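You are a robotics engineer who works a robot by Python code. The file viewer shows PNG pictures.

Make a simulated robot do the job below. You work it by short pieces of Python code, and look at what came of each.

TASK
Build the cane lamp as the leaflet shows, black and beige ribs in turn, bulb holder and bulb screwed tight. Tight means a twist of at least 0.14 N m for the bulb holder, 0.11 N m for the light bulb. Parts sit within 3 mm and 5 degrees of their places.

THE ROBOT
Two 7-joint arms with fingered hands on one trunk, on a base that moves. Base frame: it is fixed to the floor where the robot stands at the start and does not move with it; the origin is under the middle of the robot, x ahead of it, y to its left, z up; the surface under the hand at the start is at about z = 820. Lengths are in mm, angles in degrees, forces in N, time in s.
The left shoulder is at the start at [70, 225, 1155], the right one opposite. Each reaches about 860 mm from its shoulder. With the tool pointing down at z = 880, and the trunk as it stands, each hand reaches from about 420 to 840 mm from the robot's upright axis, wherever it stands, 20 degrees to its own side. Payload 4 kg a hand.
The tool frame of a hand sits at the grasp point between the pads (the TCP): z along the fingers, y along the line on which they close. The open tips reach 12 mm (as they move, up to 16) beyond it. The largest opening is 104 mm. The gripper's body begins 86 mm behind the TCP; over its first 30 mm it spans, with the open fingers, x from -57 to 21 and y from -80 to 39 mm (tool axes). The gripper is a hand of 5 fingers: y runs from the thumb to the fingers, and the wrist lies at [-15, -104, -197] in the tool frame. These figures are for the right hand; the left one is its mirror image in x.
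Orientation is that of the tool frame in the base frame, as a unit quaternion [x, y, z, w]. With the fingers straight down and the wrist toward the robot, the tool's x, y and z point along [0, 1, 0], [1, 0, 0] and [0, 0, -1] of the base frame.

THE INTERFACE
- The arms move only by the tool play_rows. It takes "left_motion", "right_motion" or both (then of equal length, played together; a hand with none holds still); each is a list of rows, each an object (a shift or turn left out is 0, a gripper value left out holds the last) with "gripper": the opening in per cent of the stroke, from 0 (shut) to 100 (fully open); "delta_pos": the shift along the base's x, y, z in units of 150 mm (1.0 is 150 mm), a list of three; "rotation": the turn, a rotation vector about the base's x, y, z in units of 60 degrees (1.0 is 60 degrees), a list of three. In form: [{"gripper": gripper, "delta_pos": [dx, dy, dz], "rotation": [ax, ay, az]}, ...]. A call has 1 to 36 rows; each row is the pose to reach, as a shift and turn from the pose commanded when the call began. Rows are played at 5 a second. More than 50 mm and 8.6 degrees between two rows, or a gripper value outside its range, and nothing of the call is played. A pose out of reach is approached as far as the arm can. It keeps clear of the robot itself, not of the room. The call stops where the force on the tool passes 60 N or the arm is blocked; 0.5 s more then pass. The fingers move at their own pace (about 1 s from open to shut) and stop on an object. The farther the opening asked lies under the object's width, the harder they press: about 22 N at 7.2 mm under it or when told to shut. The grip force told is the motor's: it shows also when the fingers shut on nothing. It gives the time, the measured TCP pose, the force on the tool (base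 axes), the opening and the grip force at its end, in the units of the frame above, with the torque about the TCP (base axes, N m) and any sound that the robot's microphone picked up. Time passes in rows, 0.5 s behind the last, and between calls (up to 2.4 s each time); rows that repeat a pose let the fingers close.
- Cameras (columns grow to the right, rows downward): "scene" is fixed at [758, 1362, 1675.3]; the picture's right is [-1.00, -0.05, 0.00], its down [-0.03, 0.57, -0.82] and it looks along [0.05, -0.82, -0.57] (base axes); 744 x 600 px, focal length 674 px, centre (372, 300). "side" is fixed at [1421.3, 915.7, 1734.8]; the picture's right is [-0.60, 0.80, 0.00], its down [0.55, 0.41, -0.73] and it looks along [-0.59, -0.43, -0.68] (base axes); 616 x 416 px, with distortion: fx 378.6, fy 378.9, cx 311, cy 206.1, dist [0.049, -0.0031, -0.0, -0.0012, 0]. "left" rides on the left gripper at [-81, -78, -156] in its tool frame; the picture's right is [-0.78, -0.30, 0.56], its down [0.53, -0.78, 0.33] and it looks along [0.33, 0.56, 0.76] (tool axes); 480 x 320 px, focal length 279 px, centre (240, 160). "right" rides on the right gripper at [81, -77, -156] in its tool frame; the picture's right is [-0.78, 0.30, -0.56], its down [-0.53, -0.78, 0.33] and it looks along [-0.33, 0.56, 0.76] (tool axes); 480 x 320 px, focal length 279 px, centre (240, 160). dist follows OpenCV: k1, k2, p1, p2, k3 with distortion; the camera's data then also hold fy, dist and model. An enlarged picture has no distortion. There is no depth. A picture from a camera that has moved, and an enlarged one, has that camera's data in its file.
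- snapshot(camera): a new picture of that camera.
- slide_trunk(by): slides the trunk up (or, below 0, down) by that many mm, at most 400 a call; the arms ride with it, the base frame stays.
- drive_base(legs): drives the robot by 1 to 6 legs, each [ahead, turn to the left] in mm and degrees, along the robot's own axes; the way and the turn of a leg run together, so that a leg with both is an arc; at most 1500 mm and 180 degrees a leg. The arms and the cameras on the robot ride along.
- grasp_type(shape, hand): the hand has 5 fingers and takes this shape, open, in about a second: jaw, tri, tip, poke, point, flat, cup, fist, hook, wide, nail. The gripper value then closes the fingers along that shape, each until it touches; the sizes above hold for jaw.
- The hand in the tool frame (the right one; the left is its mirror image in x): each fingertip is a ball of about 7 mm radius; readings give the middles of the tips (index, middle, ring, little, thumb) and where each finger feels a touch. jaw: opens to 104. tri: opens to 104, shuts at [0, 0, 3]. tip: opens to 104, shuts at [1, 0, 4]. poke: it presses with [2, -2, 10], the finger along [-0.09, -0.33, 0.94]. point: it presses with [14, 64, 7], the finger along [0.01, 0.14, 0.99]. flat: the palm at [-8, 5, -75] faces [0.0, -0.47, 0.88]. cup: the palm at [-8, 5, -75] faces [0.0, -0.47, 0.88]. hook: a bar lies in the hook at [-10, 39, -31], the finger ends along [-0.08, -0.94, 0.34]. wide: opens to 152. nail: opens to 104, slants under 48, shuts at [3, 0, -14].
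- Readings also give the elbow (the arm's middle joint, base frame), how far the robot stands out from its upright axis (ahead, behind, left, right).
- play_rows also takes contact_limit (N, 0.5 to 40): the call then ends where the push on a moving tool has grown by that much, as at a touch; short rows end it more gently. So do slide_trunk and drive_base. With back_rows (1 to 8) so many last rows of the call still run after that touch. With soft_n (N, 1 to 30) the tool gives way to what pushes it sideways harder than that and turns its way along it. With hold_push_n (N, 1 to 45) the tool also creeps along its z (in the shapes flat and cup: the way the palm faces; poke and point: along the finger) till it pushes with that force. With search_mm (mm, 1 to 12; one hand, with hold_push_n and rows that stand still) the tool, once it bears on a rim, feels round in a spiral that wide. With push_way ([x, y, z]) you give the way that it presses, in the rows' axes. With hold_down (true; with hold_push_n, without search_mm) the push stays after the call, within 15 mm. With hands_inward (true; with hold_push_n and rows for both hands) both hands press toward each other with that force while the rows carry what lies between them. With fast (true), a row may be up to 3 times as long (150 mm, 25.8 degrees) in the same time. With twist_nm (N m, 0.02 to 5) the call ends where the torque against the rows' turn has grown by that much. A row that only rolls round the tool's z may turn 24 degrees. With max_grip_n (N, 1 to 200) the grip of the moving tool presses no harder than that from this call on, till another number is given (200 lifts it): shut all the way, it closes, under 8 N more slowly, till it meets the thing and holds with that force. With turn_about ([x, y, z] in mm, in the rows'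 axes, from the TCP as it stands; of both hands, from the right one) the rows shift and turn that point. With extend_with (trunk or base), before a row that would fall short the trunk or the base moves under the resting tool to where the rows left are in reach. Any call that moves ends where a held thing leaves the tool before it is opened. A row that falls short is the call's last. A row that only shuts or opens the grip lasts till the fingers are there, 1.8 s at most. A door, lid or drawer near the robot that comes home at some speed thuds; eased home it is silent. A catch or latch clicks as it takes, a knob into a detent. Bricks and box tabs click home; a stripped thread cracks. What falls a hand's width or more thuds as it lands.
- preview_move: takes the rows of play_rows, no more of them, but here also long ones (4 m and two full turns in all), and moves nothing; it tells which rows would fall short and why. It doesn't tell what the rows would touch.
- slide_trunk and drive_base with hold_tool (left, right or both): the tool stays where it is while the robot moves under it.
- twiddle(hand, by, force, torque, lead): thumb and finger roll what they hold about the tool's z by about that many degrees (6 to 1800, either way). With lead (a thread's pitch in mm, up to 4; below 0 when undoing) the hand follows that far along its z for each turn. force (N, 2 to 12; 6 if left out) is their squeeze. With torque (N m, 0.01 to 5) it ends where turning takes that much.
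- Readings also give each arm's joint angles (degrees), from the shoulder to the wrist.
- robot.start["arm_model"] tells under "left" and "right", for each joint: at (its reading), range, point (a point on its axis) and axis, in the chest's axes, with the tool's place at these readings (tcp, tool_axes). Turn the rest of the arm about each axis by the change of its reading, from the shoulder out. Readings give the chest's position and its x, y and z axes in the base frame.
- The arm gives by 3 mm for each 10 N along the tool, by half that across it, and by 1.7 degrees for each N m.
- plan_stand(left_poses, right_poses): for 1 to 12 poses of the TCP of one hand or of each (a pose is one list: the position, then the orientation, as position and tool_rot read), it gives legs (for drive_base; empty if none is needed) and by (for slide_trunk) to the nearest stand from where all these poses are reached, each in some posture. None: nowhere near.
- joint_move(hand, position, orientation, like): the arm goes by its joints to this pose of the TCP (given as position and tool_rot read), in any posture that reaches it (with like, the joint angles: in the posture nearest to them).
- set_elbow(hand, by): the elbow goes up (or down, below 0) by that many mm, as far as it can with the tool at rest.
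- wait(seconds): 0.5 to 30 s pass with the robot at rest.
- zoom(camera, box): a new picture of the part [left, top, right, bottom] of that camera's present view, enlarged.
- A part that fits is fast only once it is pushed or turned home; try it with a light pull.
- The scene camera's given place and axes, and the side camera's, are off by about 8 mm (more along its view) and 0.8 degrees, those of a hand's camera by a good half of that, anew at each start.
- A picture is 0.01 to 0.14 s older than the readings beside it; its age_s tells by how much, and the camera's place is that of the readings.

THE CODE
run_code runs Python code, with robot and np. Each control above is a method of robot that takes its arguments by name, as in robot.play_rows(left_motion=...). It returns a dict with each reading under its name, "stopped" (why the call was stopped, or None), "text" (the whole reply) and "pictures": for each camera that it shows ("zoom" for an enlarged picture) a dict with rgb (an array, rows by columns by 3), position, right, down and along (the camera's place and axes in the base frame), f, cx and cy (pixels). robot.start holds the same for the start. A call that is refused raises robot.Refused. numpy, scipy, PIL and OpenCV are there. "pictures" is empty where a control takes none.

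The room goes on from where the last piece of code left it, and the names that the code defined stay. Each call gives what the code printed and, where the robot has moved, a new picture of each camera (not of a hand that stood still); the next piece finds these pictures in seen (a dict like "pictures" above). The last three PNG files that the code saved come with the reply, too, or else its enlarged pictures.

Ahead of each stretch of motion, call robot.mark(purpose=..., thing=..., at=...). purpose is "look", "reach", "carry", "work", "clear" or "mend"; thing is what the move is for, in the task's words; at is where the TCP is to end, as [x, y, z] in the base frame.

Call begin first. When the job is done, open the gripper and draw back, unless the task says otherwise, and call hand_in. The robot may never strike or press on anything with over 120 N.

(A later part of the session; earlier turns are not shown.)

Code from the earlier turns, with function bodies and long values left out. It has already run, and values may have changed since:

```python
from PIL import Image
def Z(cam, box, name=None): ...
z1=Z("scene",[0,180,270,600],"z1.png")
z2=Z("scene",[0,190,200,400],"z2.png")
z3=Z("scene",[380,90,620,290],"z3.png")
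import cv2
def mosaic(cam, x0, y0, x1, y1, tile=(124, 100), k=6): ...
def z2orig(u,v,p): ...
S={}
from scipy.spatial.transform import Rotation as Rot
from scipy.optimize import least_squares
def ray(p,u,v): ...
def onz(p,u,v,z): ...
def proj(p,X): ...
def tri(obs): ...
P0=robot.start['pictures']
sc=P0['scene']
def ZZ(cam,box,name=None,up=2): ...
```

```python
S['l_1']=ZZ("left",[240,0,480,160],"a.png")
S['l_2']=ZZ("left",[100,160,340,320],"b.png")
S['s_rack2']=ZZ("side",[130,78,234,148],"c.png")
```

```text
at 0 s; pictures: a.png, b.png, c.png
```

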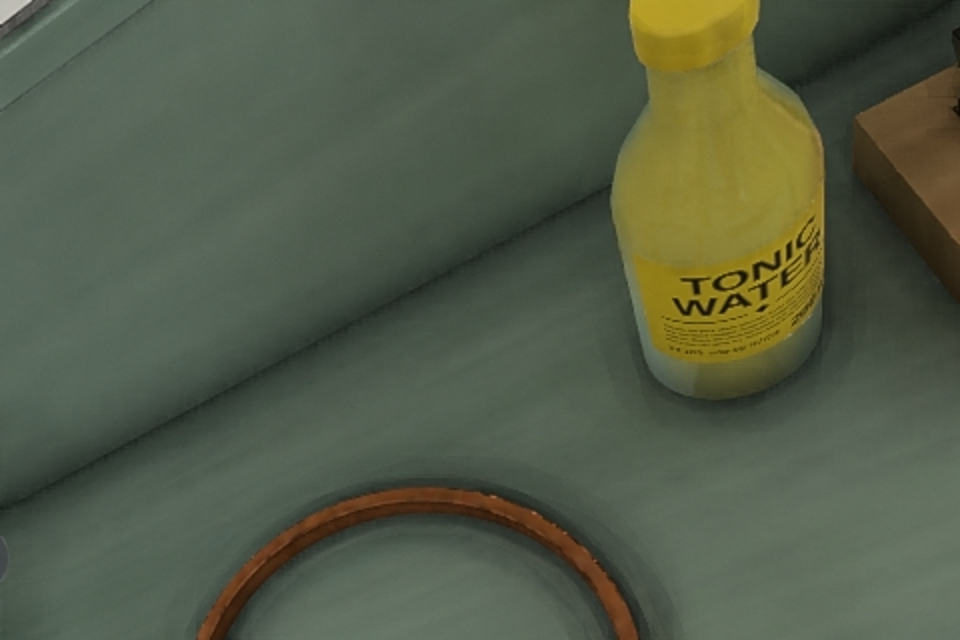

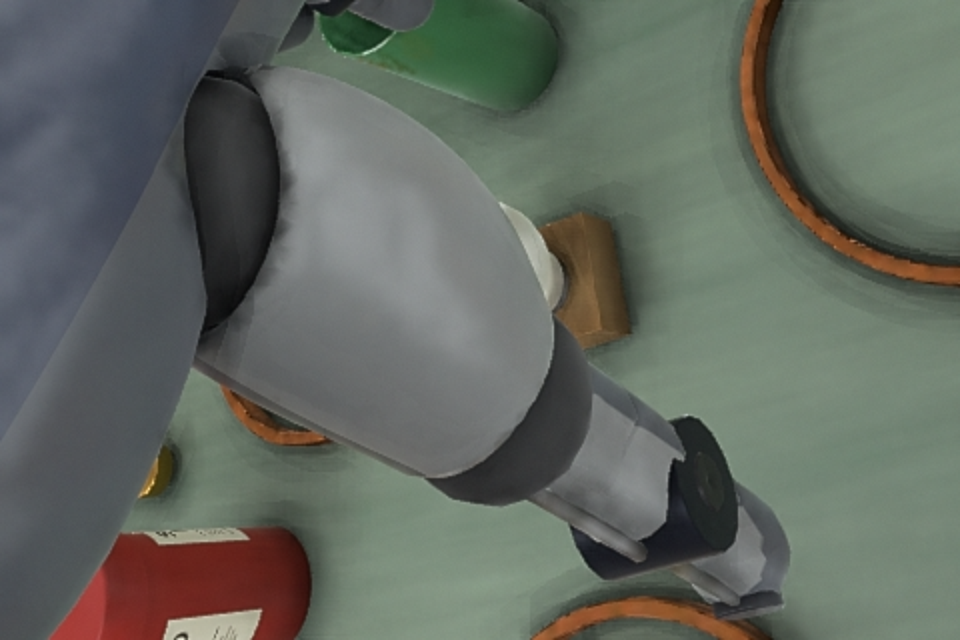

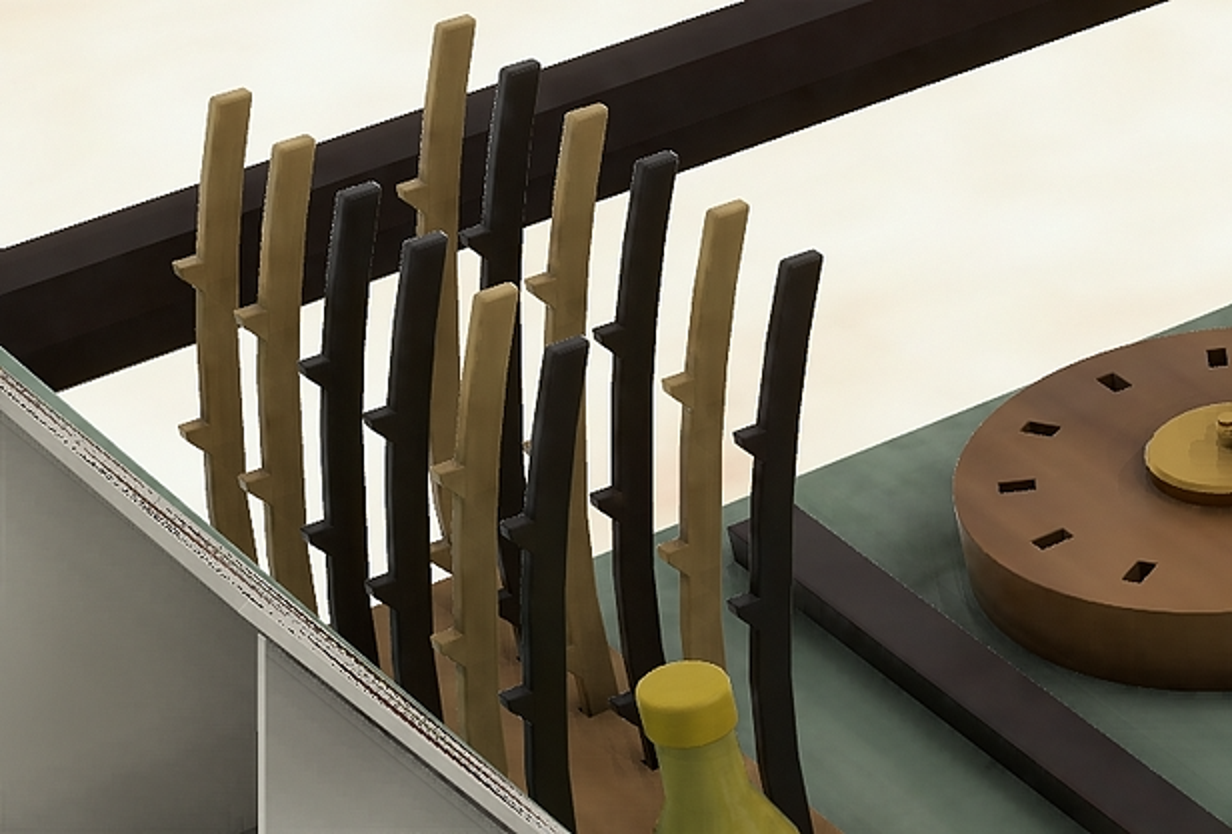

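```python
lib = r'''
import numpy as np, cv2
from PIL import Image, ImageDraw
from scipy.spatial.transform import Rotation as Rot
from scipy.optimize import least_squares
'''
open('lib.py','w').write(lib)
for k in S:
    S[k]['cam']={'r':'right','l':'left','s':'side'}[k[0]] if k[1]=='_' else 'scene'
for p in (z1,z2,z3): p['cam']='scene'
for c in P0: P0[c]['cam']=c
CAL={c:np.zeros(6) for c in ['scene','side','left','right']}
def corr(p,cal=None):
    cal=CAL if cal is None else cal
    c=cal[p['cam']]
    R=np.stack([p['right'],p['down'],p['along']],1).astype(float)
    U,_,Vt=np.linalg.svd(R); R=U@Vt
    R2=R@Rot.from_rotvec(np.radians(c[3:])).as_matrix()
    return dict(position=np.array(p['position'],float)+R@c[:3],right=R2[:,0],down=R2[:,1],along=R2[:,2],f=p['f'],cx=p['cx'],cy=p['cy'],rgb=p.get('rgb'),cam=p['cam'])
OBS=[]
def ob(name,p,u,v,up=1,sig=1.0):
    OBS.append((name,p,(u+0.5)/up-0.5,(v+0.5)/up-0.5,sig))
for n,uv in dict(N0=(801,258),N1=(727,207),N2=(656,158),N3=(586,110),N4=(519,66),N5=(455,21),F0=(566,343),F1=(494,290),F2=(424,238),F3=(358,189),F4=(293,142),F5=(230,95)).items(): ob(n,S['s_rack2'],*uv,up=2)
for n,uv in dict(N0=(352,177),N1=(363,146),N2=(374,118),N3=(381,90),N4=(391,64),N5=(400,38),F0=(206,164),F1=(219,135),F2=(232,107),F3=(244,80),F4=(256,53),F5=(268,29)).items(): ob(n,S['rack'],*uv,sig=1.5)
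ob('N1',S['r_rack2'],483,16,2,2);ob('N2',S['r_rack2'],729,262,2,2)
for n,uv in dict(N3=(320,101),N4=(470,250),F4=(614,74),F5=(729,199)).items(): ob(n,S['r_rack3'],*uv,up=2,sig=1.5)
ob('F2',S['r_rack'],292,18);ob('F3',S['r_rack'],339,68)
for n,uv in {0:(158,176),30:(177,220),60:(241,258),90:(337,279),120:(434,277),150:(505,252),330:(188,138),300:(259,116),270:(350,114),240:(440,133)}.items(): ob('s%d'%n,S['base'],*uv)
for n,uv in {60:(215,218),30:(158,217),0:(115,201),330:(97,175),300:(110,146),270:(146,123),240:(197,110)}.items(): ob('s%d'%n,S['s_base'],*uv)
for n,uv in {0:(74,130),330:(226,190),300:(310,302),270:(314,447),240:(232,604)}.items(): ob('s%d'%n,S['r_base'],*uv,up=2)
ob('nip',S['base'],349,155);ob('nip',S['s_base'],204,141)
ob('bh1',S['s_base'],215,372);ob('bh1',z3,301,468)
ob('bh2',S['base'],48,101);ob('bh2',S['r_base'],597,261,2)
ob('rc1',S['rack'],283,533,sig=2);ob('rc1',S['r_rack2'],90,432,2,2);ob('rc1',S['l_1'],856,117,2,1.5);ob('rc1',S['s_base'],37,368,sig=2)
names=sorted(set(o[0] for o in OBS))
for n in names:
    oo=[(o[1],o[2],o[3]) for o in OBS if o[0]==n]
    if len(oo)>1: print(n,*tri(oo))
```

```text
F0 [ 714.58 -195.65 1062.84] [array([0.9, 3.6]), array([ 1.3, -3.9])]
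F1 [ 706.92 -238.5  1063.13] [array([0.9, 3.9]), array([ 1.3, -4.2])]
F2 [ 697.91 -279.15 1062.1 ] [array([5.8, 6.7]), array([ 3.2, -0.6]), array([ 7.2, -3.1])]
F3 [ 689.98 -323.1  1061.89] [array([4.6, 6.8]), array([ 3.6, -0.5]), array([ 6.5, -3.1])]
F4 [ 682.2  -366.67 1062.16] [array([4. , 6.2]), array([3.3, 0.1]), array([ 8.7, -4.1])]
F5 [ 674.01 -410.34 1061.89] [array([4.1, 6.8]), array([ 3.2, -0.4]), array([ 8.7, -3.7])]
N0 [ 636.54 -180.41 1062.9 ] [array([0.7, 3. ]), array([ 1.1, -3.3])]
N1 [ 626.99 -221.4  1062.57] [array([5.4, 4.3]), array([3.8, 0.2]), array([17.9, -6.3])]
N2 [ 618.77 -264.64 1062.48] [array([5.6, 4.9]), array([ 3.4, -0.1]), array([17. , -6.4])]
N3 [ 611.38 -308.6  1062.35] [array([4.7, 5.9]), array([5. , 0.4]), array([12.5, -6.1])]
N4 [ 603.43 -351.93 1062.08] [array([4.9, 5.9]), array([4.2, 0.6]), array([12.1, -5.6])]
N5 [ 597.52 -395.17 1065.15] [array([0.8, 3.4]), array([ 1.1, -3.7])]
bh1 [580.91 -83.44 840.65] [array([0.2, 0.4]), array([ 0.1, -0.4])]
bh2 [ 524.87 -372.95  846.87] [array([7.4, 3.1]), array([ 4., -4.])]
nip [ 411.46 -254.98  882.3 ] [array([-0.1, -0.1]), array([ 0.1, -0.1])]
rc1 [ 685.63 -147.11  880.93] [array([-38. , -30.9]), array([ 21.5, -80.7]), array([ 58.7, 106.2]), array([-13.3,  -5.4])]
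s0 [ 495.18 -234.3   880.51] [array([ 2.2, -0.6]), array([27.2, -2. ]), array([ 42.9, -12.9])]
s240 [ 373.03 -314.94  868.26] [array([-28.9,  -7.6]), array([-10.4,   3.6]), array([-41.6,  35.1])]
s270 [ 416.31 -314.47  877.98] [array([-32.9, -10.1]), array([-1.8,  2. ]), array([-27.3,  26.1])]
s30 [ 485.84 -231.58  861.32] [array([ 0.5, -1.5]), array([0.3, 0.8])]
s300 [ 456.91 -298.06  883.36] [array([-27.1,  -9.2]), array([8.8, 1. ]), array([-6.8, 13.3])]
s330 [ 485.97 -269.33  883.71] [array([-14.6,  -4.8]), array([20. , -0.2]), array([18. , -0.3])]
s60 [ 462.66 -196.51  861.9 ] [array([ 0.5, -1.5]), array([0.3, 0.8])]
at 0 s; pictures: none, as the robot has not moved
```

```python
def ZZ(cam,box,name=None,up=2):
    p=Z(cam,box); p['cam']=cam
    if name:
        im=Image.fromarray(p['rgb'])
        if up!=1: im=im.resize((im.width*up,im.height*up),Image.BICUBIC)
        im.save(name)
    return p
S['bulb']=ZZ("scene",[360,245,484,345],"a.png",1)
S['s_bulb']=ZZ("side",[210,150,314,220],"b.png")
S['s_holder']=ZZ("side",[292,145,396,215],"c.png")
```

```text
at 0 s; pictures: a.png, b.png, c.png
```

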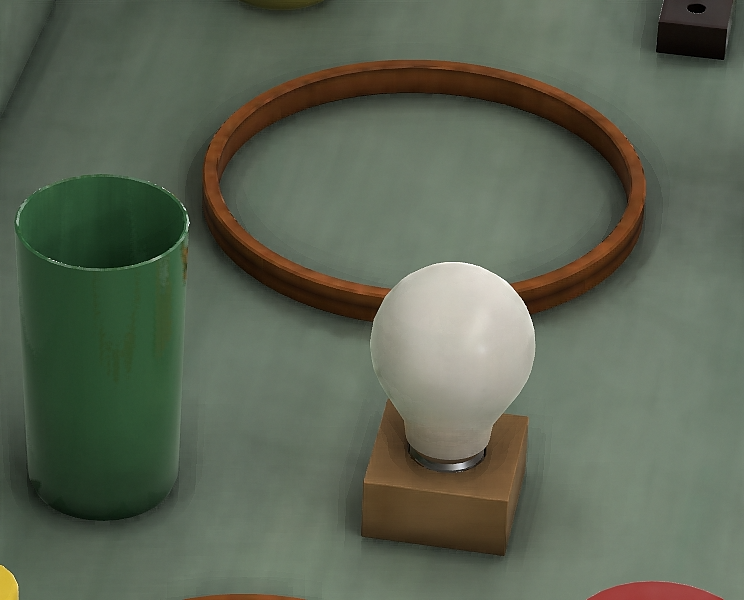

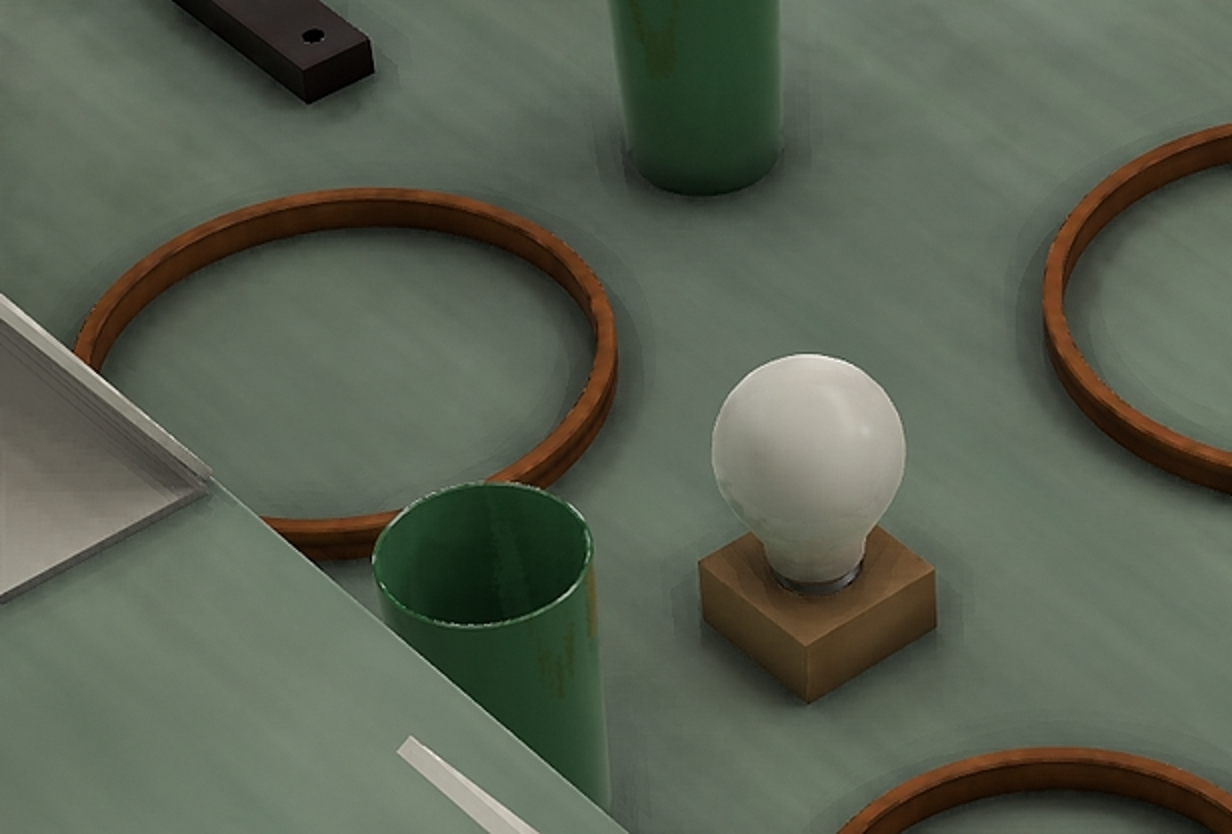

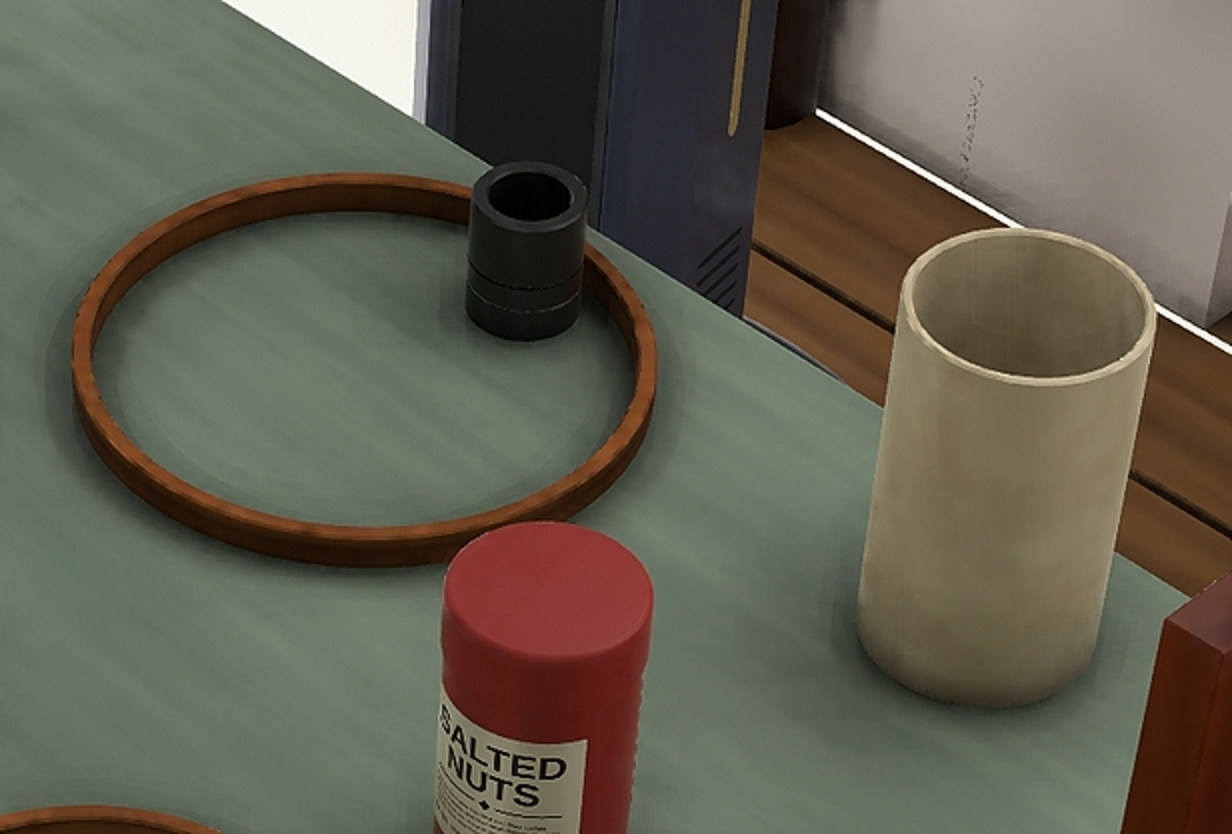

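```python
for a in (60,30,0,330,300,270,240):
    X,_=tri([(o[1],o[2],o[3]) for o in OBS if o[0]=='s%d'%a and o[1]['cam']!='right']); print(a,X,proj(S['r_base'],X)*2)
```

```text
60 [ 462.66 -196.51  861.9 ] [-69.26 151.68]
30 [ 485.84 -231.58  861.32] [126.67 143.02]
0 [ 489.76 -272.19  862.01] [272.99 197.11]
330 [ 472.39 -309.67  862.54] [357.35 304.48]
300 [ 437.94 -331.96  863.54] [360.75 445.93]
270 [ 396.41 -336.16  863.33] [285.93 602.55]
240 [ 358.72 -318.74  863.44] [123.85 739.54]
at 0 s; pictures: none, as the robot has not moved
```

```python
OBS=[o for o in OBS if not (o[1] is S['r_base'] and o[0][0]=='s') and not (o[1] is S['l_1'])]
for n,uv in {30:(74,130),0:(226,190),330:(310,302),300:(314,447),270:(232,604)}.items(): ob('s%d'%n,S['r_base'],*uv,up=2)
ob('rc2',S['l_1'],856,117,2,1.5); ob('rc2',S['rack'],72,512,sig=3)
# bulb stand corners (top), bottom corners on table
ob('bs_a',S['bulb'],364,482);ob('bs_a',S['s_bulb'],806,646,2)
ob('bs_b',S['bulb'],508,500);ob('bs_b',S['s_bulb'],935,571,2)
ob('bs_c',S['bulb'],528,416);ob('bs_c',S['l_2'],604,338,2,2)
ob('bs_d',S['s_bulb'],699,562,2);ob('bs_d',S['l_2'],581,212,2,2)
ob('T_a',S['bulb'],362,536);ob('T_a',S['s_bulb'],808,703,2)
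ob('T_b',S['bulb'],504,555);ob('T_b',S['s_bulb'],936,627,2)
ob('T_d',S['s_bulb'],703,616,2);ob('T_d',S['l_2'],611,220,2,2)
ob('bulbc',S['bulb'],453,344);ob('bulbc',S['s_bulb'],809,450,2)
ob('holdtop',S['holder'],425,154);ob('holdtop',S['s_holder'],530,194,2)
ob('tubetop',S['holder'],433,300.5,sig=1.5);ob('tubetop',S['s_holder'],1029,306,2,1.5)
ob('bh1',S['bulb'],696,8);ob('bh1',S['s_bulb'],313,36,2)
ob('T_bar1',S['bulb'],656,52);ob('T_bar1',S['s_bulb'],308,103,2)
ob('T_bar2',S['bulb'],725,59);ob('T_bar2',S['s_bulb'],374,72,2)
ob('cup2',S['bulb'],102,221,sig=1.5);ob('cup2',S['s_bulb'],483,554,2,1.5)
ob('cup1',S['base'],150,399,sig=1.5);ob('cup1',S['s_base'],400,295,sig=1.5)
ob('knob',S['base'],382,366,sig=2);ob('knob',S['s_base'],377,231,sig=2)
ob('T_rc1',S['rack'],280,572,sig=1.5);ob('T_rc1',S['r_rack2'],82,499,2,3);ob('T_rc1',S['s_base'],44,402,sig=1.5)
ob('rc3',S['r_base'],809,117,2,2);ob('rc3',S['r_rack3'],329,614,2,2)
KNOWN={}
SIG={'scene':(6,6,10,.6,.6,.6),'side':(6,6,10,.6,.6,.6),'left':(3,3,5,.35,.35,.35),'right':(3,3,5,.35,.35,.35)}
TZ=[820.0,3.0]
def bundle(verbose=True,extra=None):
    global PTS,CAL,ZT
    names=[n for n in sorted(set(o[0] for o in OBS)) if n in KNOWN or sum(o[0]==n for o in OBS)>1]
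    obs=[o for o in OBS if o[0] in names]
    X0=[]
    for n in names:
        if n in KNOWN: X0.append(KNOWN[n][0])
        elif n in globals().get('PTS',{}): X0.append(PTS[n])
        else: X0.append(tri([(corr(o[1]),o[2],o[3]) for o in obs if o[0]==n])[0])
    cams=list(CAL)
    x0=np.concatenate([np.concatenate([CAL[c] for c in cams]),[820.],np.ravel(X0)])
    idx={n:i for i,n in enumerate(names)}
    def res(x,detail=False):
        cal={c:x[6*i:6*i+6] for i,c in enumerate(cams)}
        zt=x[24]; X=x[25:].reshape(-1,3)
        cache={}; r=[]; det=[]
        for n,p,u,v,s in obs:
            if id(p) not in cache: cache[id(p)]=corr(p,cal)
            e=proj(cache[id(p)],X[idx[n]])-[u,v]
            r+=list(e/s); det.append((n,p['cam'],e))
        if detail: return det
        for c in cams: r+=list(cal[c]/SIG[c])
        r.append((zt-TZ[0])/TZ[1])
        for n in names:
            if n.startswith('T_'): r.append((X[idx[n]][2]-zt)/0.4)
            if n in KNOWN: r+=list((X[idx[n]]-KNOWN[n][0])/KNOWN[n][1])
        sl=[n for n in names if n[0]=='s' and n[1:].isdigit()]
        zs=np.array([X[idx[n]][2] for n in sl]); r+=list((zs-zs.mean())/0.15)
        sl=[n for n in names if n[0] in 'NF' and n[1:].isdigit()]
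        zs=np.array([X[idx[n]][2] for n in sl]); r+=list((zs-zs.mean())/0.5)
        return np.array(r)
    sol=least_squares(res,x0,loss='soft_l1',f_scale=2.0)
    x=sol.x
    CAL={c:x[6*i:6*i+6] for i,c in enumerate(cams)}
    PTS={n:x[25:].reshape(-1,3)[idx[n]] for n in names}; ZT=x[24]
    cov=np.linalg.inv(sol.jac.T@sol.jac); sd=np.sqrt(np.diag(cov))
    if verbose:
        print('cost',sol.cost,'n',len(sol.fun),'zt',ZT)
        for i,c in enumerate(cams): print(c,CAL[c],sd[6*i:6*i+6])
        for n,c,e in res(x,True):
            if np.abs(e).max()>2.5: print('  res',n,c,e)
    return {n:sd[25:].reshape(-1,3)[idx[n]] for n in names}
sd=bundle()
for n in PTS: print(n,PTS[n],sd[n])
```

```text
code12:62: RuntimeWarning: invalid value encountered in sqrt
  cov=np.linalg.inv(sol.jac.T@sol.jac); sd=np.sqrt(np.diag(cov))
cost 806.3179644400743 n 248 zt 820.0
scene [0. 0. 0. 0. 0. 0.] [4.88 4.08 6.83 0.16 0.17 0.26]
side [0. 0. 0. 0. 0. 0.] [4.9  4.21 6.74 0.2  0.2  0.25]
left [0. 0. 0. 0. 0. 0.] [2.62 2.45 4.19 0.29 0.32 0.31]
right [0. 0. 0. 0. 0. 0.] [ nan  nan  nan 0.32 0.31 0.29]
  res N0 side [0.5  2.92]
  res N1 side [5.27 4.26]
  res N2 side [5.49 4.83]
  res N3 side [4.6  5.91]
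  res N4 side [4.72 5.87]
  res N5 side [0.64 3.36]
  res F0 side [0.66 3.57]
  res F1 side [0.74 3.88]
  res F2 side [5.67 6.68]
  res F3 side [4.45 6.73]
  res F4 side [3.82 6.14]
  res F5 side [3.92 6.8 ]
  res N0 scene [ 1.13 -3.16]
  res N1 scene [3.77 0.36]
  res N2 scene [3.36 0.05]
  res N3 scene [4.95 0.49]
  res N4 scene [4.21 0.71]
  res N5 scene [ 1.19 -3.56]
  res F0 scene [ 1.31 -3.73]
  res F1 scene [ 1.39 -4.04]
  res F2 scene [ 3.23 -0.47]
  res F3 scene [ 3.62 -0.37]
  res F4 scene [3.32 0.24]
  res F5 scene [ 3.19 -0.28]
  res N1 right [17.94 -6.24]
  res N2 right [17.07 -6.36]
  res N3 right [12.5  -6.02]
  res N4 right [12.15 -5.54]
  res F4 right [ 8.72 -4.06]
  res F5 right [ 8.74 -3.71]
  res F2 right [ 7.18 -3.06]
  res F3 right [ 6.46 -3.06]
  res s0 scene [2.68 0.  ]
  res s330 scene [3.21 0.57]
  res s300 scene [3.19 0.27]
  res s30 side [7.02 0.06]
  res s0 side [6.95 0.3 ]
  res s330 side [7.16 0.22]
  res s300 side [6.71 0.1 ]
  res s270 side [ 6.8  -0.55]
  res bh2 scene [7.4  3.37]
  res bh2 right [ 3.99 -3.94]
  res rc1 right [10.16 -0.24]
  res rc1 side [7.3  2.08]
  res s30 right [11.79 -3.71]
  res s0 right [11.08 -4.3 ]
  res s330 right [11.52 -5.4 ]
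  res s300 right [11.38 -6.24]
  res s270 right [12.49 -7.57]
  res bs_d side [-3.7   0.41]
  res T_d side [-4.1   0.46]
  res T_d left [-0.94  2.71]
  res cup2 scene [ 1.33 -2.73]
  res T_rc1 right [10.23 -0.67]
  res T_rc1 side [7.03 0.61]
F0 [ 714.56 -195.8  1062.76] [2.64 2.62 1.98]
F1 [ 706.9  -238.66 1063.05] [2.7  2.72 2.  ]
F2 [ 697.93 -279.17 1062.09] [2.98 2.69 1.95]
F3 [ 690.   -323.12 1061.88] [3.02 2.7  2.  ]
F4 [ 682.22 -366.69 1062.14] [2.98 2.74 2.01]
F5 [ 674.02 -410.36 1061.88] [2.97 2.9  2.06]
N0 [ 636.51 -180.54 1062.83] [2.54 2.58 1.98]
N1 [ 627.   -221.41 1062.56] [2.86 2.47 1.9 ]
N2 [ 618.77 -264.66 1062.47] [2.82 2.51 1.94]
N3 [ 611.39 -308.62 1062.34] [2.99 2.76 1.98]
N4 [ 603.44 -351.95 1062.06] [2.9  2.9  2.01]
N5 [ 597.48 -395.35 1065.07] [2.94 3.38 2.34]
T_a [718.4  251.63 820.2 ] [2.75 3.03 2.19]
T_b [670.04 260.81 820.56] [2.75 3.03 2.21]
T_bar1 [597.1  -72.93 825.22] [2.49 2.85 2.47]
T_bar2 [569.49 -68.91 824.61] [2.47 2.86 2.42]
T_d [712.83 202.89 824.73] [3.1  3.18 3.01]
T_rc1 [ 662.98 -159.31  830.35] [2.63 3.15 2.6 ]
bh1 [581.19 -83.42 840.34] [2.46 2.7  2.34]
bh2 [ 524.87 -372.97  846.79] [3.03 3.79 3.56]
bs_a [718.79 253.03 844.38] [2.72 3.06 2.29]
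bs_b [670.37 261.82 844.48] [2.7  3.07 2.3 ]
bs_c [662.42 212.32 844.79] [2.62 3.32 2.77]
bs_d [712.91 203.96 847.04] [3.06 3.12 2.96]
bulbc [690.4  233.7  889.69] [2.6  2.98 2.19]
cup1 [536.14  54.18 933.13] [2.42 3.04 2.31]
cup2 [810.04 223.45 928.99] [2.67 3.18 2.36]
holdtop [417.73 293.35 868.87] [2.84 3.36 2.82]
knob [425.12 -70.68 879.85] [2.66 3.86 3.  ]
nip [ 411.4  -255.13  882.21] [2.57 3.41 2.77]
rc1 [ 662.69 -159.04  857.02] [2.66 2.99 2.54]
rc2 [ 784.32 -185.28  852.37] [3.14 5.57 4.37]
rc3 [ 409.3 -288.6 1256.3] [nan nan nan]
s0 [ 490.06 -263.96  865.5 ] [2.49 2.9  2.8 ]
s240 [ 358.66 -318.9   863.34] [2.69 3.65 2.97]
s270 [ 397.3  -327.04  867.44] [2.67 4.73 3.46]
s30 [ 486.67 -222.83  865.51] [2.42 2.83 2.79]
s300 [ 438.11 -323.92  866.78] [2.64 4.08 3.19]
s330 [ 472.46 -301.32  865.83] [2.58 3.15 2.85]
s60 [ 462.61 -196.65  861.81] [2.48 3.07 2.63]
tubetop [465.51 492.23 945.25] [3.15 3.73 3.  ]
at 0 s; pictures: none, as the robot has not moved
```

```python
OBS=[o for o in OBS if o[0]!='rc3']
PTS={}
sd=bundle()
for n in PTS: print(n,PTS[n],sd[n])
```

```text
cost 17.38391154726114 n 244 zt 820.8046035746917
scene [ 0.14 -2.02 -2.67 -0.2  -0.06  0.75] [4.45 3.41 6.79 0.12 0.17 0.2 ]
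side [-4.49 -0.27  1.14 -0.21  0.4  -0.2 ] [4.37 3.59 6.17 0.15 0.17 0.18]
left [-2.17  3.17  1.61 -0.38 -0.25  0.16] [2.69 2.95 4.3  0.35 0.32 0.31]
right [ 1.41  0.99  6.74 -0.13  0.02 -0.42] [2.7  2.72 3.41 0.25 0.23 0.22]
  res bs_c left [-0.58 -3.11]
F0 [ 711.3  -194.5  1055.45] [3.25 2.99 2.41]
F1 [ 703.38 -237.57 1055.43] [3.32 3.07 2.41]
F2 [ 695.05 -280.76 1055.31] [3.4  2.99 2.39]
F3 [ 686.97 -324.09 1055.26] [3.46 3.04 2.4 ]
F4 [ 679.2  -367.06 1055.43] [3.52 3.13 2.42]
F5 [ 671.03 -410.1  1055.41] [3.59 3.24 2.43]
N0 [ 633.21 -178.91 1055.36] [3.23 2.96 2.4 ]
N1 [ 624.58 -223.09 1055.27] [3.27 2.88 2.36]
N2 [ 616.37 -266.07 1055.32] [3.32 2.91 2.38]
N3 [ 608.67 -309.71 1055.33] [3.39 2.97 2.39]
N4 [ 600.82 -352.49 1055.27] [3.46 3.06 2.41]
N5 [ 592.49 -395.56 1055.38] [3.64 3.47 2.43]
T_a [720.82 260.25 820.71] [3.08 2.94 2.44]
T_b [672.49 269.34 820.71] [3.08 2.94 2.44]
T_bar1 [597.35 -65.24 820.88] [3.25 2.98 2.45]
T_bar2 [569.86 -60.59 820.77] [3.26 2.98 2.45]
T_d [711.13 210.71 820.87] [3.15 2.91 2.44]
T_rc1 [ 661.6  -160.95  820.92] [3.41 3.2  2.45]
bh1 [581.44 -75.48 836.01] [3.24 2.99 2.55]
bh2 [ 524.6  -378.33  836.34] [3.68 3.51 2.71]
bs_a [720.84 260.75 844.19] [3.06 3.03 2.53]
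bs_b [672.34 269.38 844.06] [3.05 3.05 2.55]
bs_c [663.17 219.59 843.32] [3.04 3.2  2.68]
bs_d [711.89 211.91 843.92] [3.28 3.01 2.82]
bulbc [691.86 240.56 888.28] [2.99 2.99 2.46]
cup1 [535.61  59.77 928.32] [3.1  3.25 2.62]
cup2 [811.05 229.65 928.31] [3.04 3.12 2.53]
holdtop [419.49 300.8  865.63] [3.26 3.32 2.75]
knob [424.23 -64.27 873.64] [3.48 4.03 3.08]
nip [ 409.21 -249.43  874.24] [3.58 3.59 2.72]
rc1 [ 661.65 -160.44  848.4 ] [3.43 3.2  2.62]
rc2 [ 782.57 -177.79  850.53] [3.75 5.64 4.53]
s0 [ 488.05 -265.71  854.81] [3.49 3.17 2.56]
s240 [ 356.48 -312.29  854.8 ] [3.76 3.48 2.56]
s270 [ 393.98 -330.16  854.8 ] [3.69 3.34 2.57]
s30 [ 484.68 -224.22  854.81] [3.44 3.11 2.56]
s300 [ 435.44 -326.69  854.82] [3.63 3.31 2.56]
s330 [ 470.21 -303.43  854.81] [3.56 3.25 2.56]
s60 [ 461.37 -190.08  854.81] [3.42 3.1  2.56]
tubetop [467.49 498.39 943.08] [3.28 3.63 2.77]
at 0 s; pictures: none, as the robot has not moved
```

```python
def ortho(p,O,ex,ey,xr,yr,k=4,grid=10,name=None):
    # image of plane O + a*ex + b*ey, b up
    c=corr(p); a=np.arange(xr[0],xr[1],1/k); b=np.arange(yr[1],yr[0],-1/k)
    A,B=np.meshgrid(a,b)
    X=np.asarray(O,float)+A[...,None]*np.asarray(ex,float)+B[...,None]*np.asarray(ey,float)
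    uv=proj(c,X).astype(np.float32)
    im=cv2.remap(p['rgb'],uv[...,0],uv[...,1],cv2.INTER_CUBIC)
    im=(255*(im/255.)**0.75).astype(np.uint8).copy()
    if grid:
        ov=im.copy()
        for g in np.arange(np.ceil(xr[0]/grid)*grid,xr[1],grid):
            x=int(round((g-xr[0])*k)); cv2.line(ov,(x,0),(x,im.shape[0]),(0,255,255),1); cv2.putText(im,'%d'%g,(x+1,10),0,0.35,(255,0,0),1); cv2.putText(ov,'%d'%g,(x+1,10),0,0.35,(255,0,0),1)
        for g in np.arange(np.ceil(yr[0]/grid)*grid,yr[1],grid):
            y=int(round((yr[1]-g)*k)); cv2.line(ov,(0,y),(im.shape[1],y),(0,255,255),1); cv2.putText(im,'%d'%g,(1,y-1),0,0.35,(255,0,0),1); cv2.putText(ov,'%d'%g,(1,y-1),0,0.35,(255,0,0),1)
        im=cv2.addWeighted(im,0.7,ov,0.3,0)
    if name: Image.fromarray(im).save(name)
    return im
Npts=np.array([PTS['N%d'%i] for i in range(6)]);Fpts=np.array([PTS['F%d'%i] for i in range(6)])
d=(Npts[0]-Npts[5])+(Fpts[0]-Fpts[5]); ey=d/np.linalg.norm(d); ey[2]=0; ex=np.array([ey[1],-ey[0],0]); print(np.degrees(np.arctan2(ex[1],ex[0])))
S['rack6']=ZZ("scene",[400,135,524,235])
O=Npts[0]*[1,1,0]+ey*3.5
i1=ortho(S['rack6'],O,ex,[0,0,1],(-30,70),(830,1070),5)
i2=ortho(S['s_rack2'],O,ex,[0,0,1],(-30,70),(830,1070),5)
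O1=Npts[1]*[1,1,0]+ey*3.5
i3=ortho(S['s_rack2'],O1,ex,[0,0,1],(-30,70),(830,1070),5)
Image.fromarray(np.hstack([i1,i2,i3])).save('a.png')
C=np.array([409.2,-250,854.8])
i1=ortho(S['r_base'],C,ex,ey,(-110,110),(-110,110),4)
i2=ortho(S['base'],C,ex,ey,(-110,110),(-110,110),4)
Image.fromarray(np.hstack([i1,i2])).save('b.png')
```

```text
-10.612818675574589
at 0 s; pictures: a.png, b.png
```

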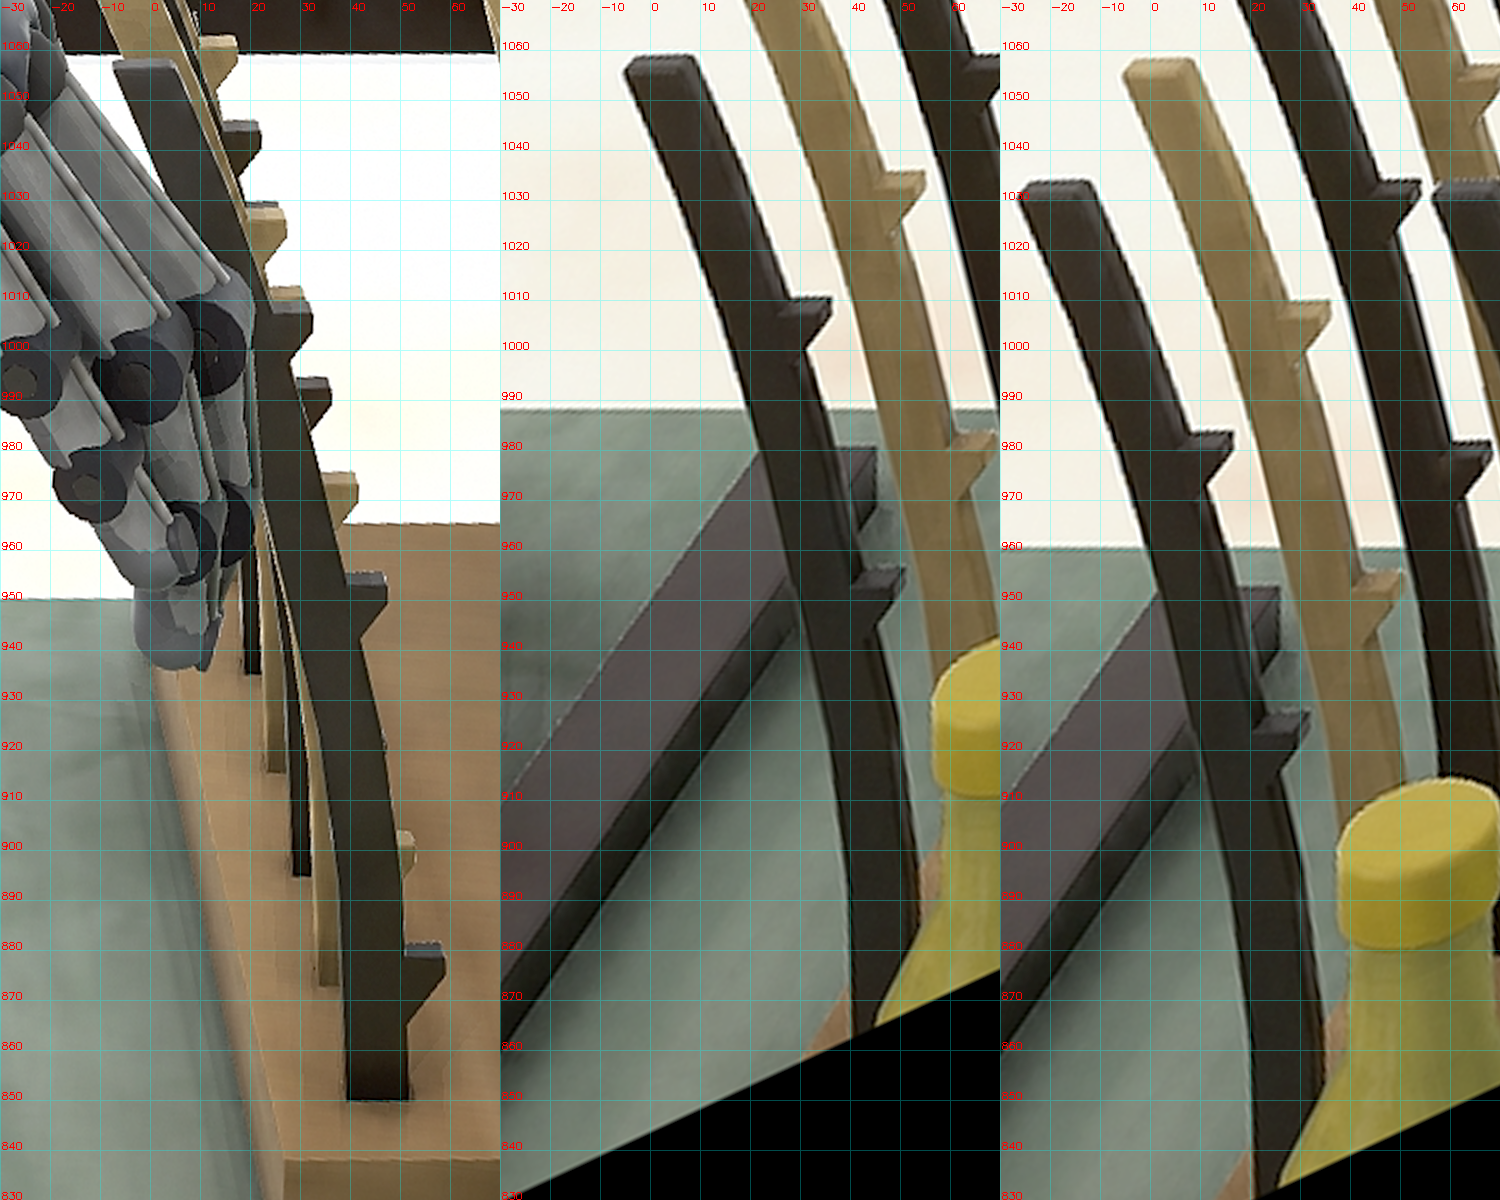

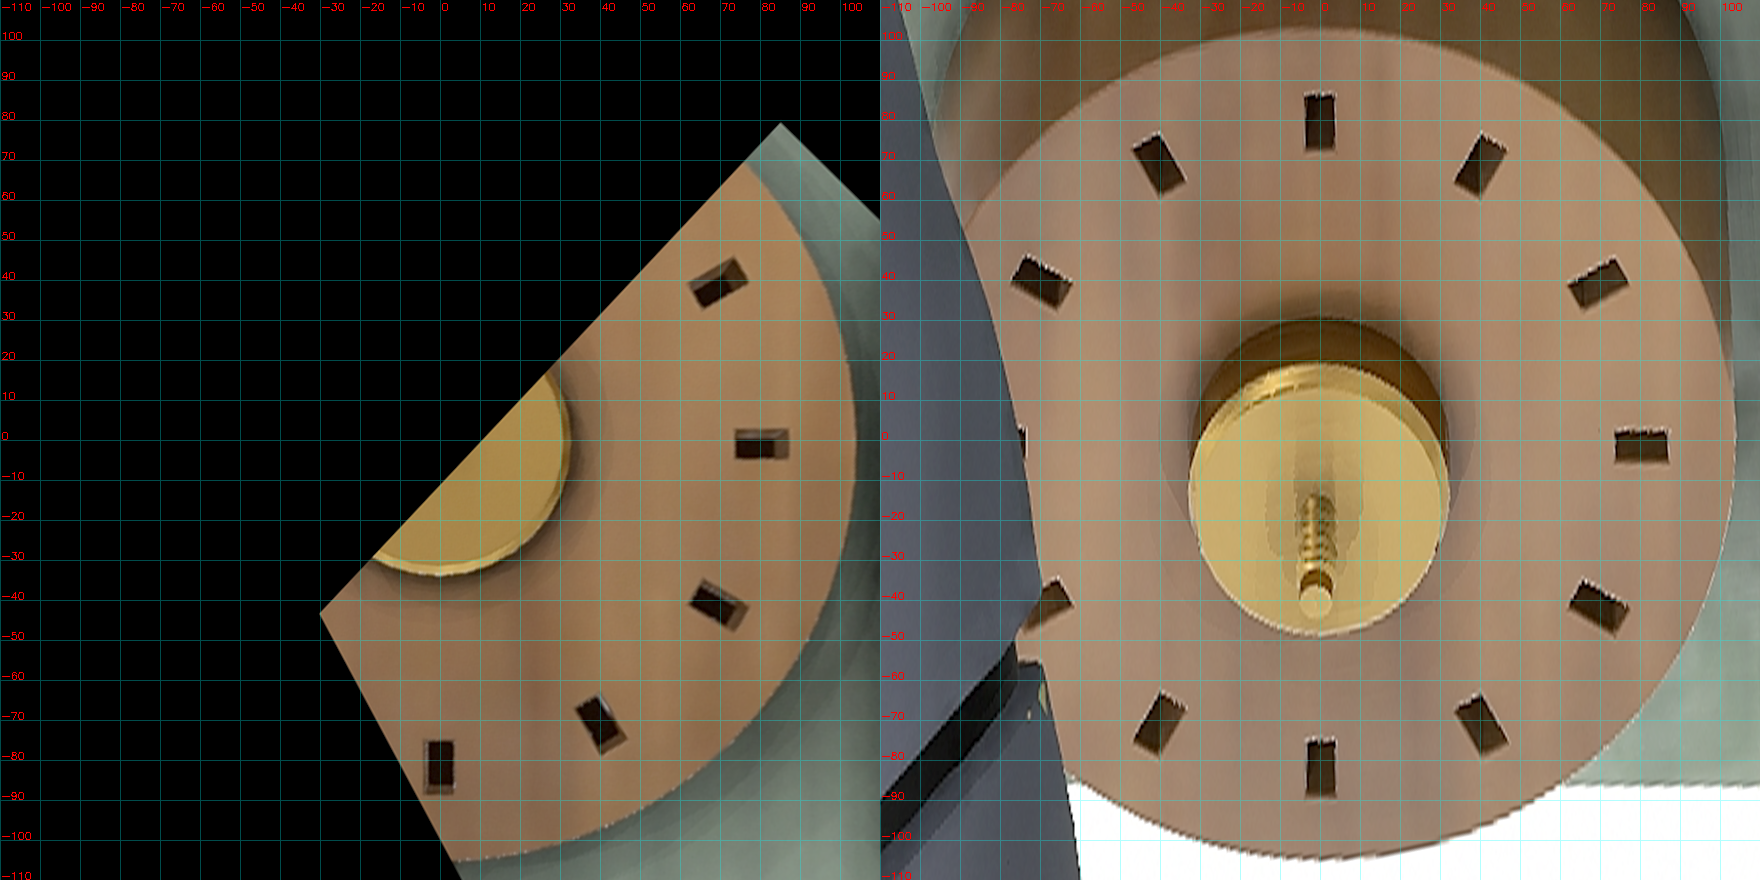

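```python
AM=robot.start['arm_model']
def rotm(ax,a):
    x,y,z=ax; c,s=np.cos(a),np.sin(a); C=1-c
    return np.array([[c+x*x*C,x*y*C-z*s,x*z*C+y*s],[y*x*C+z*s,c+y*y*C,y*z*C-x*s],[z*x*C-y*s,z*y*C+x*s,c+z*z*C]])
ARM={}
for h in ('left','right'):
    m=AM[h]; ax=np.array(m['axis'],float); ax/=np.linalg.norm(ax,axis=1)[:,None]
    T=np.array(m['tool_axes'],float).T; U,_,Vt=np.linalg.svd(T)
    ARM[h]=dict(at=np.array(m['at']),rng=np.array(m['range']),pt=np.array(m['point'],float),ax=ax,tcp=np.array(m['tcp'],float),R=U@Vt)
def fk(h,q,chest=(1.1,0.2,1155.5),full=False):
    m=ARM[h]; R=np.eye(3); t=np.array(chest,float); P=[];A=[]
    for i in range(7):
        P.append(R@m['pt'][i]+t); A.append(R@m['ax'][i])
        Ri=rotm(m['ax'][i],np.radians(q[i]-m['at'][i])); ti=m['pt'][i]-Ri@m['pt'][i]
        t=R@ti+t; R=R@Ri
    p=R@m['tcp']+t; Rt=R@m['R']
    return (p,Rt,np.array(P),np.array(A)) if full else (p,Rt)
def ik(h,p,R,q0,chest=(1.1,0.2,1155.5),it=80,margin=3,center=0.0):
    m=ARM[h]; q=np.array(q0,float); lo=m['rng'][:,0]+margin; hi=m['rng'][:,1]-margin
    q=np.clip(q,lo,hi)
    for k in range(it):
        pp,RR,P,A=fk(h,q,chest,True)
        e=np.concatenate([(p-pp)/300,Rot.from_matrix(R@RR.T).as_rotvec()])
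        if np.linalg.norm(e)<1e-3 and (center==0 or k>it//2): break
        J=np.vstack([np.cross(A,pp-P).T/300,A.T])
        w=np.ones(7)
        for _ in range(3):
            Jw=J*w; G=Jw.T@np.linalg.inv(Jw@Jw.T+1e-3*np.eye(6))
            dq=G@e
            if center and k<it//2:
                u=(q-(lo+hi)/2)/((hi-lo)/2); g=-center*u**5
                dq=dq+(np.eye(7)-G@Jw)@(g*w)
            dq=np.degrees(dq)*w
            s=max(1,np.abs(dq).max()/20); dq/=s
            bad=((q+dq<lo-1e-6)&(q<=lo+1e-6))|((q+dq>hi+1e-6)&(q>=hi-1e-6))
            if not bad.any(): break
            w[bad]=0
        q=np.clip(q+dq,lo,hi)
    pp,RR=fk(h,q,chest)
    err=np.linalg.norm(p-pp)+np.degrees(Rot.from_matrix(R@RR.T).magnitude())
    return q,err
def marg(h,q):
    r=ARM[h]['rng']; return np.minimum(q-r[:,0],r[:,1]-q).min()
rng=np.random.default_rng(0)
def ik_all(h,p,R,chest=(1.1,0.2,1155.5),n=12):
    out=[]
    r=ARM[h]['rng']
    for i in range(n):
        q0=rng.uniform(r[:,0],r[:,1]); q0[:4]=ARM[h]['at'][:4]*0+np.array([40,50,0,90])+rng.normal(0,30,4)
        q,e=ik(h,p,R,q0,chest,center=0.3)
        if e<1: out.append(q)
    out.sort(key=lambda q:-marg(h,q))
    return out
C=np.array([409.2,-250.5,854.8]); A0=-10.8
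def er(a): 
    a=np.radians(a+A0); return np.array([np.cos(a),np.sin(a),0])
Zv=np.array([0,0,1.])
def ribR(a,kind,phi=0,tilt=23):
    t=np.radians(tilt); n=np.cos(t)*er(a)+np.sin(t)*Zv; d=np.sin(t)*er(a)-np.cos(t)*Zv
    y=n if kind=='A' else -n
    R=np.stack([np.cross(y,d),y,d],1)
    return R@rotm([0,1,0],np.radians(phi))
import time
t0=time.time()
ch=(1.1,0.2,1155.5+200)
for h in ('right','left'):
  for kind in 'AB':
    row=[]
    for nm,p,a in [('N0',Npts[0],0),('N5',Npts[5],0),('F0',Fpts[0],0),('F5',Fpts[5],0)]+[(a,C+er(a)*36+Zv*200,a) for a in range(0,360,30)]:
        s=ik_all(h,p,ribR(a,kind),ch,n=8)
        row.append('%s:%s'%(nm,'%d'%marg(h,s[0]) if s else '--'))
    print(h,kind,' '.join(row))
print(time.time()-t0)
```

```text
right A N0:39 N5:36 F0:53 F5:3 0:3 30:8 60:19 90:33 120:29 150:22 180:9 210:4 240:-- 270:3 300:13 330:8
right B N0:25 N5:24 F0:-- F5:-- 0:26 30:24 60:24 90:21 120:15 150:11 180:11 210:13 240:-- 270:25 300:30 330:31
left A N0:13 N5:-- F0:3 F5:-- 0:3 30:-- 60:-- 90:-- 120:-- 150:-- 180:-- 210:-- 240:6 270:18 300:20 330:14
left B N0:-- N5:-- F0:-- F5:-- 0:-- 30:-- 60:-- 90:5 120:7 150:5 180:-- 210:-- 240:-- 270:-- 300:-- 330:--
21.753140449523926
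at 0 s; pictures: none, as the robot has not moved
```

```python
def track(h,q,poses,ch):
    out=[]
    for p,R in poses:
        q,e=ik(h,p,R,q,ch,it=16,center=0.2)
        if e>1.5:
            q,e=ik(h,p,R,q,ch,it=40,center=0.0)
        if e>1.5: break
        out.append(q)
    return out
t0=time.time()
for dz in (0,140,280):
  ch=(1.1,0.2,1155.5+dz)
  for phi in (-40,0,40):
    s=ik_all('right',Npts[2],ribR(0,'A',phi),ch,n=6)
    if not s: print(dz,phi,'none'); continue
    q=s[0]
    res=[]
    for sg in (1,-1):
        angs=np.arange(0,271,10)*sg
        poses=[((lambda w:(1-w)*(Npts[2]+Zv*30)+w*(C+er(a)*36+Zv*215))(min(1,abs(a)/90)),ribR(a,'A',phi)) for a in angs]
        o=track('right',q,poses,ch)
        res.append((angs[len(o)-1],np.round(o[-1]).astype(int)))
    print(dz,phi,np.round(q).astype(int),res)
print(time.time()-t0)
```

```text
0 -40 [ 41  -3 -16 105 -48 -94  -6] [(np.int64(50), array([ 29,  19,  -1, 141,  20, -96, -25])), (np.int64(-50), array([  48,  -19,   -5,   89,  -99, -112,    6]))]
0 0 [ 102   59  -97  116 -141   71 -102] [(np.int64(40), array([  98,   78,  -87,  121, -101,   41, -159])), (np.int64(-100), array([ 140,   19, -142,  112,  -61,  112,  -11]))]
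0 40 [ 73  74 -72 110  56 -26  70] [(np.int64(120), array([  81,   48,  -75,   80,  155, -112,  -51])), (np.int64(-40), array([ 65,  66, -60, 139,  18, -92, 117]))]
140 -40 [ 27   3 -21 100 -49 -84  13] [(np.int64(200), array([  94,   51, -118,   83,  152, -112, -166])), (np.int64(-50), array([  33,  -17,   -6,   85,  -92, -109,   25]))]
140 0 [ 43  50 -49 113  12 -72  64] [(np.int64(240), array([ 111,   26, -134,  102,  118, -112, -167])), (np.int64(-80), array([  18,  -19,   -8,  115,  -89, -110,   49]))]
140 40 [ 39  66 -53 104  32 -16  78] [(np.int64(270), array([ 111,   14, -144,  134, -104,  112,   44])), (np.int64(-120), array([   6,  -20,  -16,  117, -104, -112,   96]))]
280 -40 [ 20   7 -27  84 -52 -74  36] [(np.int64(270), array([  87,   15, -141,   71,  -68,  112,  -37])), (np.int64(-60), array([  28,  -17,    1,   68,  -88, -110,   51]))]
280 0 [ 48  50 -77 100  -4 -58  90] [(np.int64(270), array([  91,   21, -136,  103,  -95,  106,    5])), (np.int64(-90), array([   6,  -18,   -5,  103,  -82, -109,   78]))]
280 40 [ 23  52 -46  86  19  -3  76] [(np.int64(260), array([  86,   12, -144,  111, -108,  112,   49])), (np.int64(-120), array([  -3,  -17,  -12,  100,  -91, -108,  124]))]
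4.366945266723633
at 0 s; pictures: none, as the robot has not moved
```

```python
X3,Y3=np.array([1.,0,0]),np.array([0,1.,0])
def vplane(p,O,xr,zr,k=5):
    c=corr(p); d=np.asarray(O,float)-c['position']; d[2]=0; d/=np.linalg.norm(d); e=np.array([d[1],-d[0],0])
    return ortho(p,np.asarray(O)*[1,1,0],e,Zv,xr,zr,k)
S['holder6']=ZZ("scene",[500,300,624,400]); S['ringsm']=ZZ("scene",[340,320,464,420]); S['ringbig']=ZZ("scene",[478,295,602,395]); S['tube']=ZZ("scene",[510,342,634,442])
a=[ortho(S['holder6'],PTS['holdtop'],X3,Y3,(-30,30),(-30,30),6),ortho(S['s_holder'],PTS['holdtop'],X3,Y3,(-30,30),(-30,30),6),
   ortho(S['tube'],PTS['tubetop'],X3,Y3,(-45,45),(-45,45),4),ortho(S['s_holder'],PTS['tubetop'],X3,Y3,(-45,45),(-45,45),4)]
Image.fromarray(np.hstack(a)).save('a.png')
a=[ortho(S['ringbig'],[478,280,833],X3,Y3,(-105,105),(-105,105),3),ortho(S['bulb'],[696,43,833],X3,Y3,(-105,105),(-105,105),3),ortho(S['ringsm'],[757,382,833],X3,Y3,(-105,105),(-105,105),3)]
Image.fromarray(np.hstack(a)).save('b.png')
a=[vplane(S['base'],PTS['nip'],(-40,40),(830,910),5),vplane(S['base'],PTS['knob'],(-60,60),(800,900),4),vplane(S['bulb'],PTS['bulbc'],(-40,40),(820,930),400/110)]
Image.fromarray(np.hstack([x[:400] for x in a])).save('c.png')
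```

```text
at 0 s; pictures: a.png, b.png, c.png
```

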